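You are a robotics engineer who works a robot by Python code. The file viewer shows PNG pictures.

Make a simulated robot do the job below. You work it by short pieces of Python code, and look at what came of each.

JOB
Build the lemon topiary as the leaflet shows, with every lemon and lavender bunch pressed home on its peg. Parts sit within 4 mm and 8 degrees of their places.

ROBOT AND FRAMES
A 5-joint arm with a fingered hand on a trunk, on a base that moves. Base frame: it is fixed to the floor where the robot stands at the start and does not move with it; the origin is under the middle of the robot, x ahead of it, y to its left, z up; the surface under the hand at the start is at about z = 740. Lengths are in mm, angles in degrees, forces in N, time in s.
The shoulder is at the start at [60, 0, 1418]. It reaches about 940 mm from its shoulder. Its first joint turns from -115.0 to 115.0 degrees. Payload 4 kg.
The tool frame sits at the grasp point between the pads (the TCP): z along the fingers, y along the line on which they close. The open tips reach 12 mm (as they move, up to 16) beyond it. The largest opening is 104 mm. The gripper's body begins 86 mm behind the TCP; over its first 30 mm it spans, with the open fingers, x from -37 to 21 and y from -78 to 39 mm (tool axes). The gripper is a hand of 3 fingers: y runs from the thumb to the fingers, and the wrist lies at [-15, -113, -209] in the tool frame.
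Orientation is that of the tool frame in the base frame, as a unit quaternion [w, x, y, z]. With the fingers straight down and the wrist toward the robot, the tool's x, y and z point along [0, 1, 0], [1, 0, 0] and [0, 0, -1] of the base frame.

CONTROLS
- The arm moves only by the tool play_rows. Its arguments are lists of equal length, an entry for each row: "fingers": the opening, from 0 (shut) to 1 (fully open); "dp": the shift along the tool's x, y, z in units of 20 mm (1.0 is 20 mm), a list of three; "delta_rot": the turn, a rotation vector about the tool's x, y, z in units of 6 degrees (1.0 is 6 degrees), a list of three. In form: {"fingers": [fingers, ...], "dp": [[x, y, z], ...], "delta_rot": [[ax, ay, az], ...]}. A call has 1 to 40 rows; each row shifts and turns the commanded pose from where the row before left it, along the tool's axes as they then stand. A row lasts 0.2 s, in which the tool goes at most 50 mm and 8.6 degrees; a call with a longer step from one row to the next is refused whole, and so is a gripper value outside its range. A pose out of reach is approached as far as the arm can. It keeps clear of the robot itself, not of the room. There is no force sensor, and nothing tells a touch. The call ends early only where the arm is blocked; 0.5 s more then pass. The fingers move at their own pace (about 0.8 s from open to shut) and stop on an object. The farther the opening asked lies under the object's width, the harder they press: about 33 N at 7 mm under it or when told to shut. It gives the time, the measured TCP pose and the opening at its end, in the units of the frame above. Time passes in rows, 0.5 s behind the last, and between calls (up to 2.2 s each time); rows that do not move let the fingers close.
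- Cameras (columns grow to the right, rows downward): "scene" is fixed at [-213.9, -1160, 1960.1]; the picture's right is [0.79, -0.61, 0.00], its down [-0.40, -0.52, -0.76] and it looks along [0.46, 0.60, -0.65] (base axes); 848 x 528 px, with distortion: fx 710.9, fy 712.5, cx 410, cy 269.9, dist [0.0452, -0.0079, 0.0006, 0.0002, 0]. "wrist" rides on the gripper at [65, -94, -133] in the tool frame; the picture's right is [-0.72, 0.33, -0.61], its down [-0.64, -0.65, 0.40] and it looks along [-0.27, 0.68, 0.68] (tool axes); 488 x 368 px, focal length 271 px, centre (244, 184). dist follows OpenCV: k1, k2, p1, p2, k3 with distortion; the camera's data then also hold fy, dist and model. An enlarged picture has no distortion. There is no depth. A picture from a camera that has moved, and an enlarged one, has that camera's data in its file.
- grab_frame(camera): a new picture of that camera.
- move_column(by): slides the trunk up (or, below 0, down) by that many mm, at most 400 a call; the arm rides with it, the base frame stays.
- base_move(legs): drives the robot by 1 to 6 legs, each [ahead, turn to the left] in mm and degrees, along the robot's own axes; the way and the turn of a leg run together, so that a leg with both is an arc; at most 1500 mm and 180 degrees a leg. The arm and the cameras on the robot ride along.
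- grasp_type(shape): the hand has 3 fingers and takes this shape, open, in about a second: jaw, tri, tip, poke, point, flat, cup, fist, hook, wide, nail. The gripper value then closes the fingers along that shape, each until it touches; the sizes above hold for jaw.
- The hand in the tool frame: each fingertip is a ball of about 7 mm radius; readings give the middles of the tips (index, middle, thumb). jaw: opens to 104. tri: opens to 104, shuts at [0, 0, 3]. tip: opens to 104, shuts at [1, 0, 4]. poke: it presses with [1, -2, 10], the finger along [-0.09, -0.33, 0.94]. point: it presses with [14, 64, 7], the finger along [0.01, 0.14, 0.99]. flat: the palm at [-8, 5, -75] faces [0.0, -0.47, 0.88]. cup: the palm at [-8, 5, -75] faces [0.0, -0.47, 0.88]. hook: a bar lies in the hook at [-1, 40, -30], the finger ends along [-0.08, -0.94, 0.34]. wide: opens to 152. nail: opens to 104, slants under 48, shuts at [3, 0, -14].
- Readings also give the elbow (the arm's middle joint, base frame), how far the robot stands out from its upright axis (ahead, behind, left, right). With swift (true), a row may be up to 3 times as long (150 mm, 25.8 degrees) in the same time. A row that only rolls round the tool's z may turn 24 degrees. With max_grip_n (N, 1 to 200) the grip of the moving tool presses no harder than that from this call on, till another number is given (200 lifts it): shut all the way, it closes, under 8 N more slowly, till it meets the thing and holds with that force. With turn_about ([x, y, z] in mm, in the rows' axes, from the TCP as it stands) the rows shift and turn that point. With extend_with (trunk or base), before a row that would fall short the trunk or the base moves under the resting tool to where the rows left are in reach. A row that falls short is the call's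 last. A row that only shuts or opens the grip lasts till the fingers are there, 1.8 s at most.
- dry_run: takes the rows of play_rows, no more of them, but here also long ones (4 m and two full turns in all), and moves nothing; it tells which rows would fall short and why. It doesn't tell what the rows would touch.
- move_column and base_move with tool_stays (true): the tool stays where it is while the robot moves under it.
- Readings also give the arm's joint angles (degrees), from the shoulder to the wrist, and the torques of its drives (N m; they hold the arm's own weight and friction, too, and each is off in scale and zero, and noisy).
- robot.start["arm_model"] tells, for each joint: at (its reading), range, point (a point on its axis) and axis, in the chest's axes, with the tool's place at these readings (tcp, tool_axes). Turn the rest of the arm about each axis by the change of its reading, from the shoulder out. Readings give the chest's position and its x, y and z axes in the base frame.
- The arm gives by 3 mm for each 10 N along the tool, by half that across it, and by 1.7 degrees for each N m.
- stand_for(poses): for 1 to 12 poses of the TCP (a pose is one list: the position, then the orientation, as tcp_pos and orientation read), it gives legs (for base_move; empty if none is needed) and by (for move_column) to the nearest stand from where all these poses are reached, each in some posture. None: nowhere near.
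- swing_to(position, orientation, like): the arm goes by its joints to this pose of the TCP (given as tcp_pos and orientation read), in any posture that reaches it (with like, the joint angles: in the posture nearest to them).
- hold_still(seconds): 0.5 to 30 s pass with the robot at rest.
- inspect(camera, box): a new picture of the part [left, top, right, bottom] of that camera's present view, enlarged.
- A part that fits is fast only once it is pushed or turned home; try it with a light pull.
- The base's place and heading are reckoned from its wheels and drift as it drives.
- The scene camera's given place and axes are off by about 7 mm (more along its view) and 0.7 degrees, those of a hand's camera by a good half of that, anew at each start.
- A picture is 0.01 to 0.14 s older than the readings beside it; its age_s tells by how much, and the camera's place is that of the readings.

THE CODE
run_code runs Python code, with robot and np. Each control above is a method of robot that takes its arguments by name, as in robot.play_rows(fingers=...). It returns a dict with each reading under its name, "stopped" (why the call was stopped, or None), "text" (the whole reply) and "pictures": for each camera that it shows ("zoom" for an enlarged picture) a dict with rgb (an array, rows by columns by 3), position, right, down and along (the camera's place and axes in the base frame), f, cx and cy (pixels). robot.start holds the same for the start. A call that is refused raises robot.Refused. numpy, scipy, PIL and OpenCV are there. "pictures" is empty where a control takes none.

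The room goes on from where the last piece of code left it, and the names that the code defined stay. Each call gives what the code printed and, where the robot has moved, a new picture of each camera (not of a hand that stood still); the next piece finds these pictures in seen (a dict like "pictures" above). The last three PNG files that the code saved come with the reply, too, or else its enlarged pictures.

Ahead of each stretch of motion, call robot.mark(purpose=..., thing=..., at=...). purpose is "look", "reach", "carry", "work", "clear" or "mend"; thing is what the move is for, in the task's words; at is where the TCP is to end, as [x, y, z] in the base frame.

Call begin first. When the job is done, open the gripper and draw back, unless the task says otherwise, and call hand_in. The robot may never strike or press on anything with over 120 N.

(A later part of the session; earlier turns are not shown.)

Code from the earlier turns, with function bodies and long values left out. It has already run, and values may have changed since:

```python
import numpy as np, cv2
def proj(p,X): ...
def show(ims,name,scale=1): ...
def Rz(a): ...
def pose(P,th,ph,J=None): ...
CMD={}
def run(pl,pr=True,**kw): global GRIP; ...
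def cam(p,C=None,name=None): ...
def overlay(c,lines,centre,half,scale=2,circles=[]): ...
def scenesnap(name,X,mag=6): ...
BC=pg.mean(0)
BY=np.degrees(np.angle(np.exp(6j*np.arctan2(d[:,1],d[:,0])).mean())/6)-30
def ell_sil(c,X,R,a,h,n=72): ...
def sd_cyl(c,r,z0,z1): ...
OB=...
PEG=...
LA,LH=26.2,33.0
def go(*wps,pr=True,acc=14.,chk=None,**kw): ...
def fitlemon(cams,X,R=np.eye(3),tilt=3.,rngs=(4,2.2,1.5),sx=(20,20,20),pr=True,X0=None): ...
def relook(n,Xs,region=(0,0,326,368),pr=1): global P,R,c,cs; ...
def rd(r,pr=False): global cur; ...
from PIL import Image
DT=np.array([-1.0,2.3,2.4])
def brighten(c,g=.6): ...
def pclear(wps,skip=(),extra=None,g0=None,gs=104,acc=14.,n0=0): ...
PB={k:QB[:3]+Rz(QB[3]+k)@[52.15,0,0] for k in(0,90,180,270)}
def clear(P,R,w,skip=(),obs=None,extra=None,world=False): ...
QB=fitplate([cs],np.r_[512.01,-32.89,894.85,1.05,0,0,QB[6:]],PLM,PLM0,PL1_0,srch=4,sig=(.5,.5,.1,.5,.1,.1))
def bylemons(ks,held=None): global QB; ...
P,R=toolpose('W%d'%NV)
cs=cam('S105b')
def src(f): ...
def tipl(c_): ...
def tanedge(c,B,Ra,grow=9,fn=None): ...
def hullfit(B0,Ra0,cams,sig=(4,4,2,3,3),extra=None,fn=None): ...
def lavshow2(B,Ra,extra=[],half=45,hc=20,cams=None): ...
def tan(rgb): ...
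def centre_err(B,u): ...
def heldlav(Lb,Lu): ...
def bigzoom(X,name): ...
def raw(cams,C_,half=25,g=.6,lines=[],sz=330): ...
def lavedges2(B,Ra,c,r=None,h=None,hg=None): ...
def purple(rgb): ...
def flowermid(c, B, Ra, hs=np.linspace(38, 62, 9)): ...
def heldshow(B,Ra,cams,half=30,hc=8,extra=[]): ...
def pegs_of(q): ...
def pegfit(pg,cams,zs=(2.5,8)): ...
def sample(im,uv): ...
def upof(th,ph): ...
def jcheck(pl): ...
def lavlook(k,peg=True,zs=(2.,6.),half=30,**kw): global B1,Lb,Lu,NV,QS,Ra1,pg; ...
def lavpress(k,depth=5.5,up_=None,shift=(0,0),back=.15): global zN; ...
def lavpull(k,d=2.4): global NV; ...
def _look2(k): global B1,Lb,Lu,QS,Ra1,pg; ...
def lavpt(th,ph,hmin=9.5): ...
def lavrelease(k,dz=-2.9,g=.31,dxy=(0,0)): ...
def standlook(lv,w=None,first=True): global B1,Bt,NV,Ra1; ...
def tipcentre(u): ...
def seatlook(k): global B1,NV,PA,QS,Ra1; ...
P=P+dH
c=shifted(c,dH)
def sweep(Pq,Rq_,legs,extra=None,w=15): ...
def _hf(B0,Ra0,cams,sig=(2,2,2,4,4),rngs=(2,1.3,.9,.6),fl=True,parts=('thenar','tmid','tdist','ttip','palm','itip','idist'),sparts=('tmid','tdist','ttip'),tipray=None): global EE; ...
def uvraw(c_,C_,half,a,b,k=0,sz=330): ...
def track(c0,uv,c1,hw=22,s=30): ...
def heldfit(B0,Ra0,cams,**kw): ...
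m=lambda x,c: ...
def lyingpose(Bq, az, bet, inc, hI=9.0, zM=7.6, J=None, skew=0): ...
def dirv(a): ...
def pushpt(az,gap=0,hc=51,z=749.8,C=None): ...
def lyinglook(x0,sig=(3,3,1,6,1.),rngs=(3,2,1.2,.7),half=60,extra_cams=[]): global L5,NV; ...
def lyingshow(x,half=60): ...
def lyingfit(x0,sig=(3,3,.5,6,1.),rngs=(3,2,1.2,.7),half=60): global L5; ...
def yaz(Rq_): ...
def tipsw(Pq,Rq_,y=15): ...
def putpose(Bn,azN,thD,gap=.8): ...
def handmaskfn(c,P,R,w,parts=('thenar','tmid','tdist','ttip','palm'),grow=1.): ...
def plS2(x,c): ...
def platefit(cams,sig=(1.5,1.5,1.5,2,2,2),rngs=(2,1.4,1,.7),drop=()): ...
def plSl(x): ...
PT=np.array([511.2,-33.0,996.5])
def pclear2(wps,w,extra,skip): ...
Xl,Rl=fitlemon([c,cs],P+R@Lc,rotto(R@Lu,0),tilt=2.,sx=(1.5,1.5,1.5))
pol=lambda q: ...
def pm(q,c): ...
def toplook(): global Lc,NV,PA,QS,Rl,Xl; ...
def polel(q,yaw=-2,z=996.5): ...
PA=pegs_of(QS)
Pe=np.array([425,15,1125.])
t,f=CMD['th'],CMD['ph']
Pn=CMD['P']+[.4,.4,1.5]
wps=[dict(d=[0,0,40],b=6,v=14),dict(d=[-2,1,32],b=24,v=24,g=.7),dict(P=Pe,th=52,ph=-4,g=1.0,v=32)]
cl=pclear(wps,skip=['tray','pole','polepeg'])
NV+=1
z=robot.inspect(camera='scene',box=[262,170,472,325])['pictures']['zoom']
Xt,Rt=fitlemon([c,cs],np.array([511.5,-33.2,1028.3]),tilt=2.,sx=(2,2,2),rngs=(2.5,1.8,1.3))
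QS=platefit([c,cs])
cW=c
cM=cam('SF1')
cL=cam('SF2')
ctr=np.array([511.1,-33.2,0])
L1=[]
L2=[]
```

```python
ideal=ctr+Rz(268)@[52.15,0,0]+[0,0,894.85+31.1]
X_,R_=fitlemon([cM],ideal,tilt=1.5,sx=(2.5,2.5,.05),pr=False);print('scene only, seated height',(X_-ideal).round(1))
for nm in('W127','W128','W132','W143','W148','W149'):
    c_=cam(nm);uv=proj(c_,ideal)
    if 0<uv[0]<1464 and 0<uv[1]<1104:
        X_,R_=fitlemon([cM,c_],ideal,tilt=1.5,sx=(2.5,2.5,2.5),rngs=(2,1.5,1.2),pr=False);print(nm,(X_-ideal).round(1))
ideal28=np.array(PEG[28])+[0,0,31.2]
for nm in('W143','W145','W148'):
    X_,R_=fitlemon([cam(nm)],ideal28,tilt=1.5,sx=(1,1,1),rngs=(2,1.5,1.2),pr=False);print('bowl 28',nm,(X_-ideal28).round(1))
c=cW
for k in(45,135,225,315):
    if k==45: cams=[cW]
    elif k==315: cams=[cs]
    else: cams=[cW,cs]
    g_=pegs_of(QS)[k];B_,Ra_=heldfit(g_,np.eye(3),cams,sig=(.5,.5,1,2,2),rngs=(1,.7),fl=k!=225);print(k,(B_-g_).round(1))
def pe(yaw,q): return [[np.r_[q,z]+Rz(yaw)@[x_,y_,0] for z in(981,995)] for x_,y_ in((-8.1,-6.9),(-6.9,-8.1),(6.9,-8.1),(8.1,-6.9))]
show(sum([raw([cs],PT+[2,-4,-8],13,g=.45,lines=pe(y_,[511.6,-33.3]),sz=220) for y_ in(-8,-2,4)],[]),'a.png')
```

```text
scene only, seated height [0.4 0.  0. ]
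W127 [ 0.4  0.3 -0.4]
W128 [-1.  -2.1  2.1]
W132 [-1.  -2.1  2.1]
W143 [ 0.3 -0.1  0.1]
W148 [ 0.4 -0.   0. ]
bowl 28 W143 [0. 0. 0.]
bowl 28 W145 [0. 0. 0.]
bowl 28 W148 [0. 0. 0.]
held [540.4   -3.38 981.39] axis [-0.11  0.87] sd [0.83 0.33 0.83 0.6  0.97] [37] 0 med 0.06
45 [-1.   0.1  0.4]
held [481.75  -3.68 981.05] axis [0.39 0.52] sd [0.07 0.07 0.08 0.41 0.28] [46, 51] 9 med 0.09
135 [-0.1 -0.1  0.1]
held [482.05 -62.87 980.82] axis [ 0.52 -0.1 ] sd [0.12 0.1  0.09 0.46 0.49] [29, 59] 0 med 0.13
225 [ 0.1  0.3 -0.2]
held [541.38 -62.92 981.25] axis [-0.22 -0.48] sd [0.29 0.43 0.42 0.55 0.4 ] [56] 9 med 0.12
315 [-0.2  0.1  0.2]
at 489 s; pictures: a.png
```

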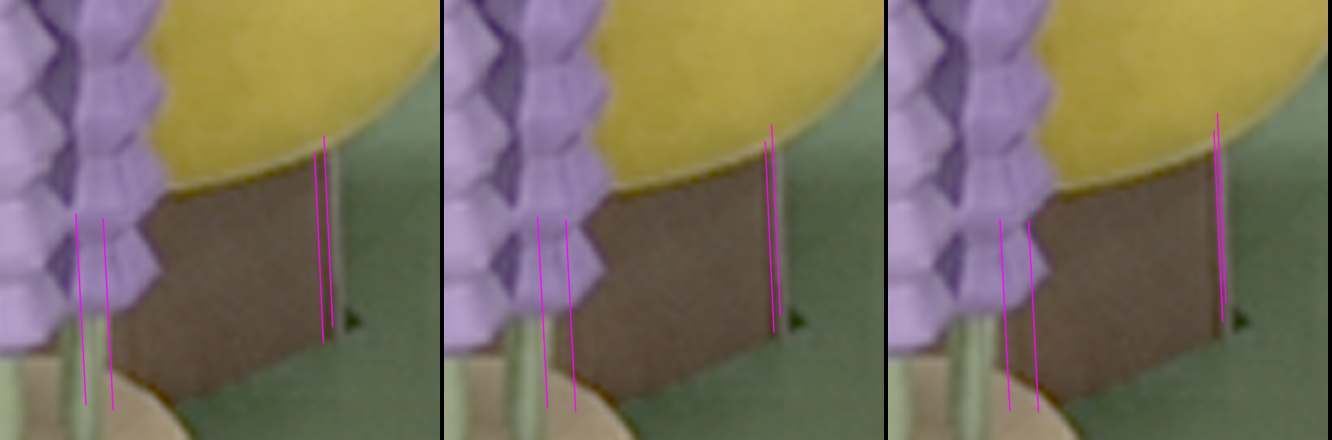

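```python
a0=robot.start['pictures']['scene']['rgb'];a1=robot.grab_frame(camera='scene')['pictures']['scene']['rgb']
Image.fromarray(np.vstack([a0[20:470,60:700],a1[20:470,60:700]])).resize((960,1350),Image.BICUBIC).save('a.png')
print(cur['grip_width'],clear(P+R@DT,R,104,skip=['tray'],world=True)[:3])
```

```text
104.1 [(51.5, 'toplemon', 'mtip'), (62.3, 'A135', 'mtip'), (74.2, 'A45', 'mtip')]
at 489 s; pictures: a.png
```

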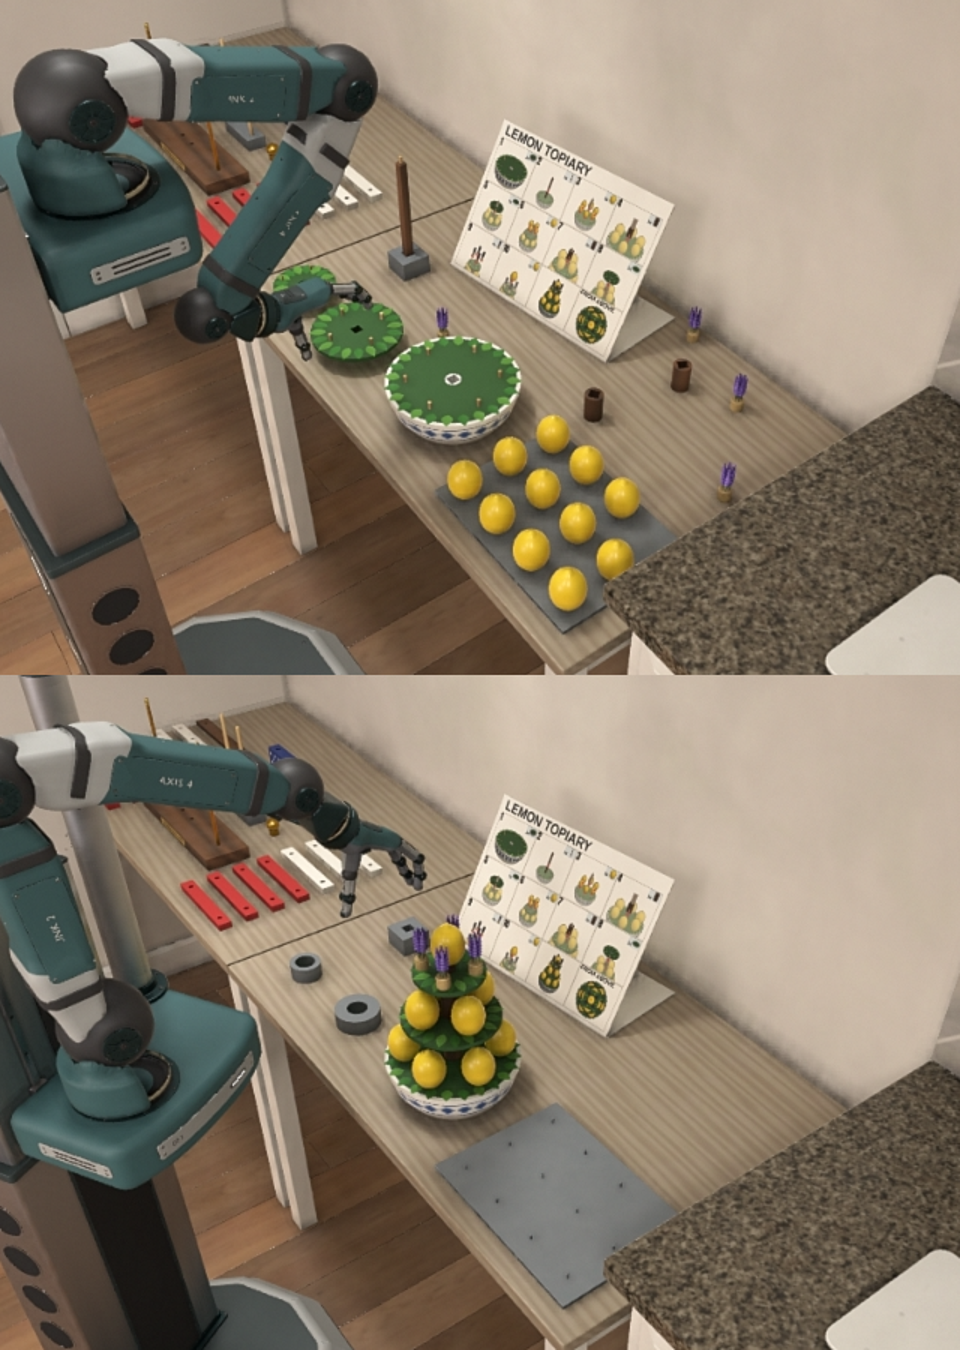

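Request:
hand_in()

```text
Handed in.
```

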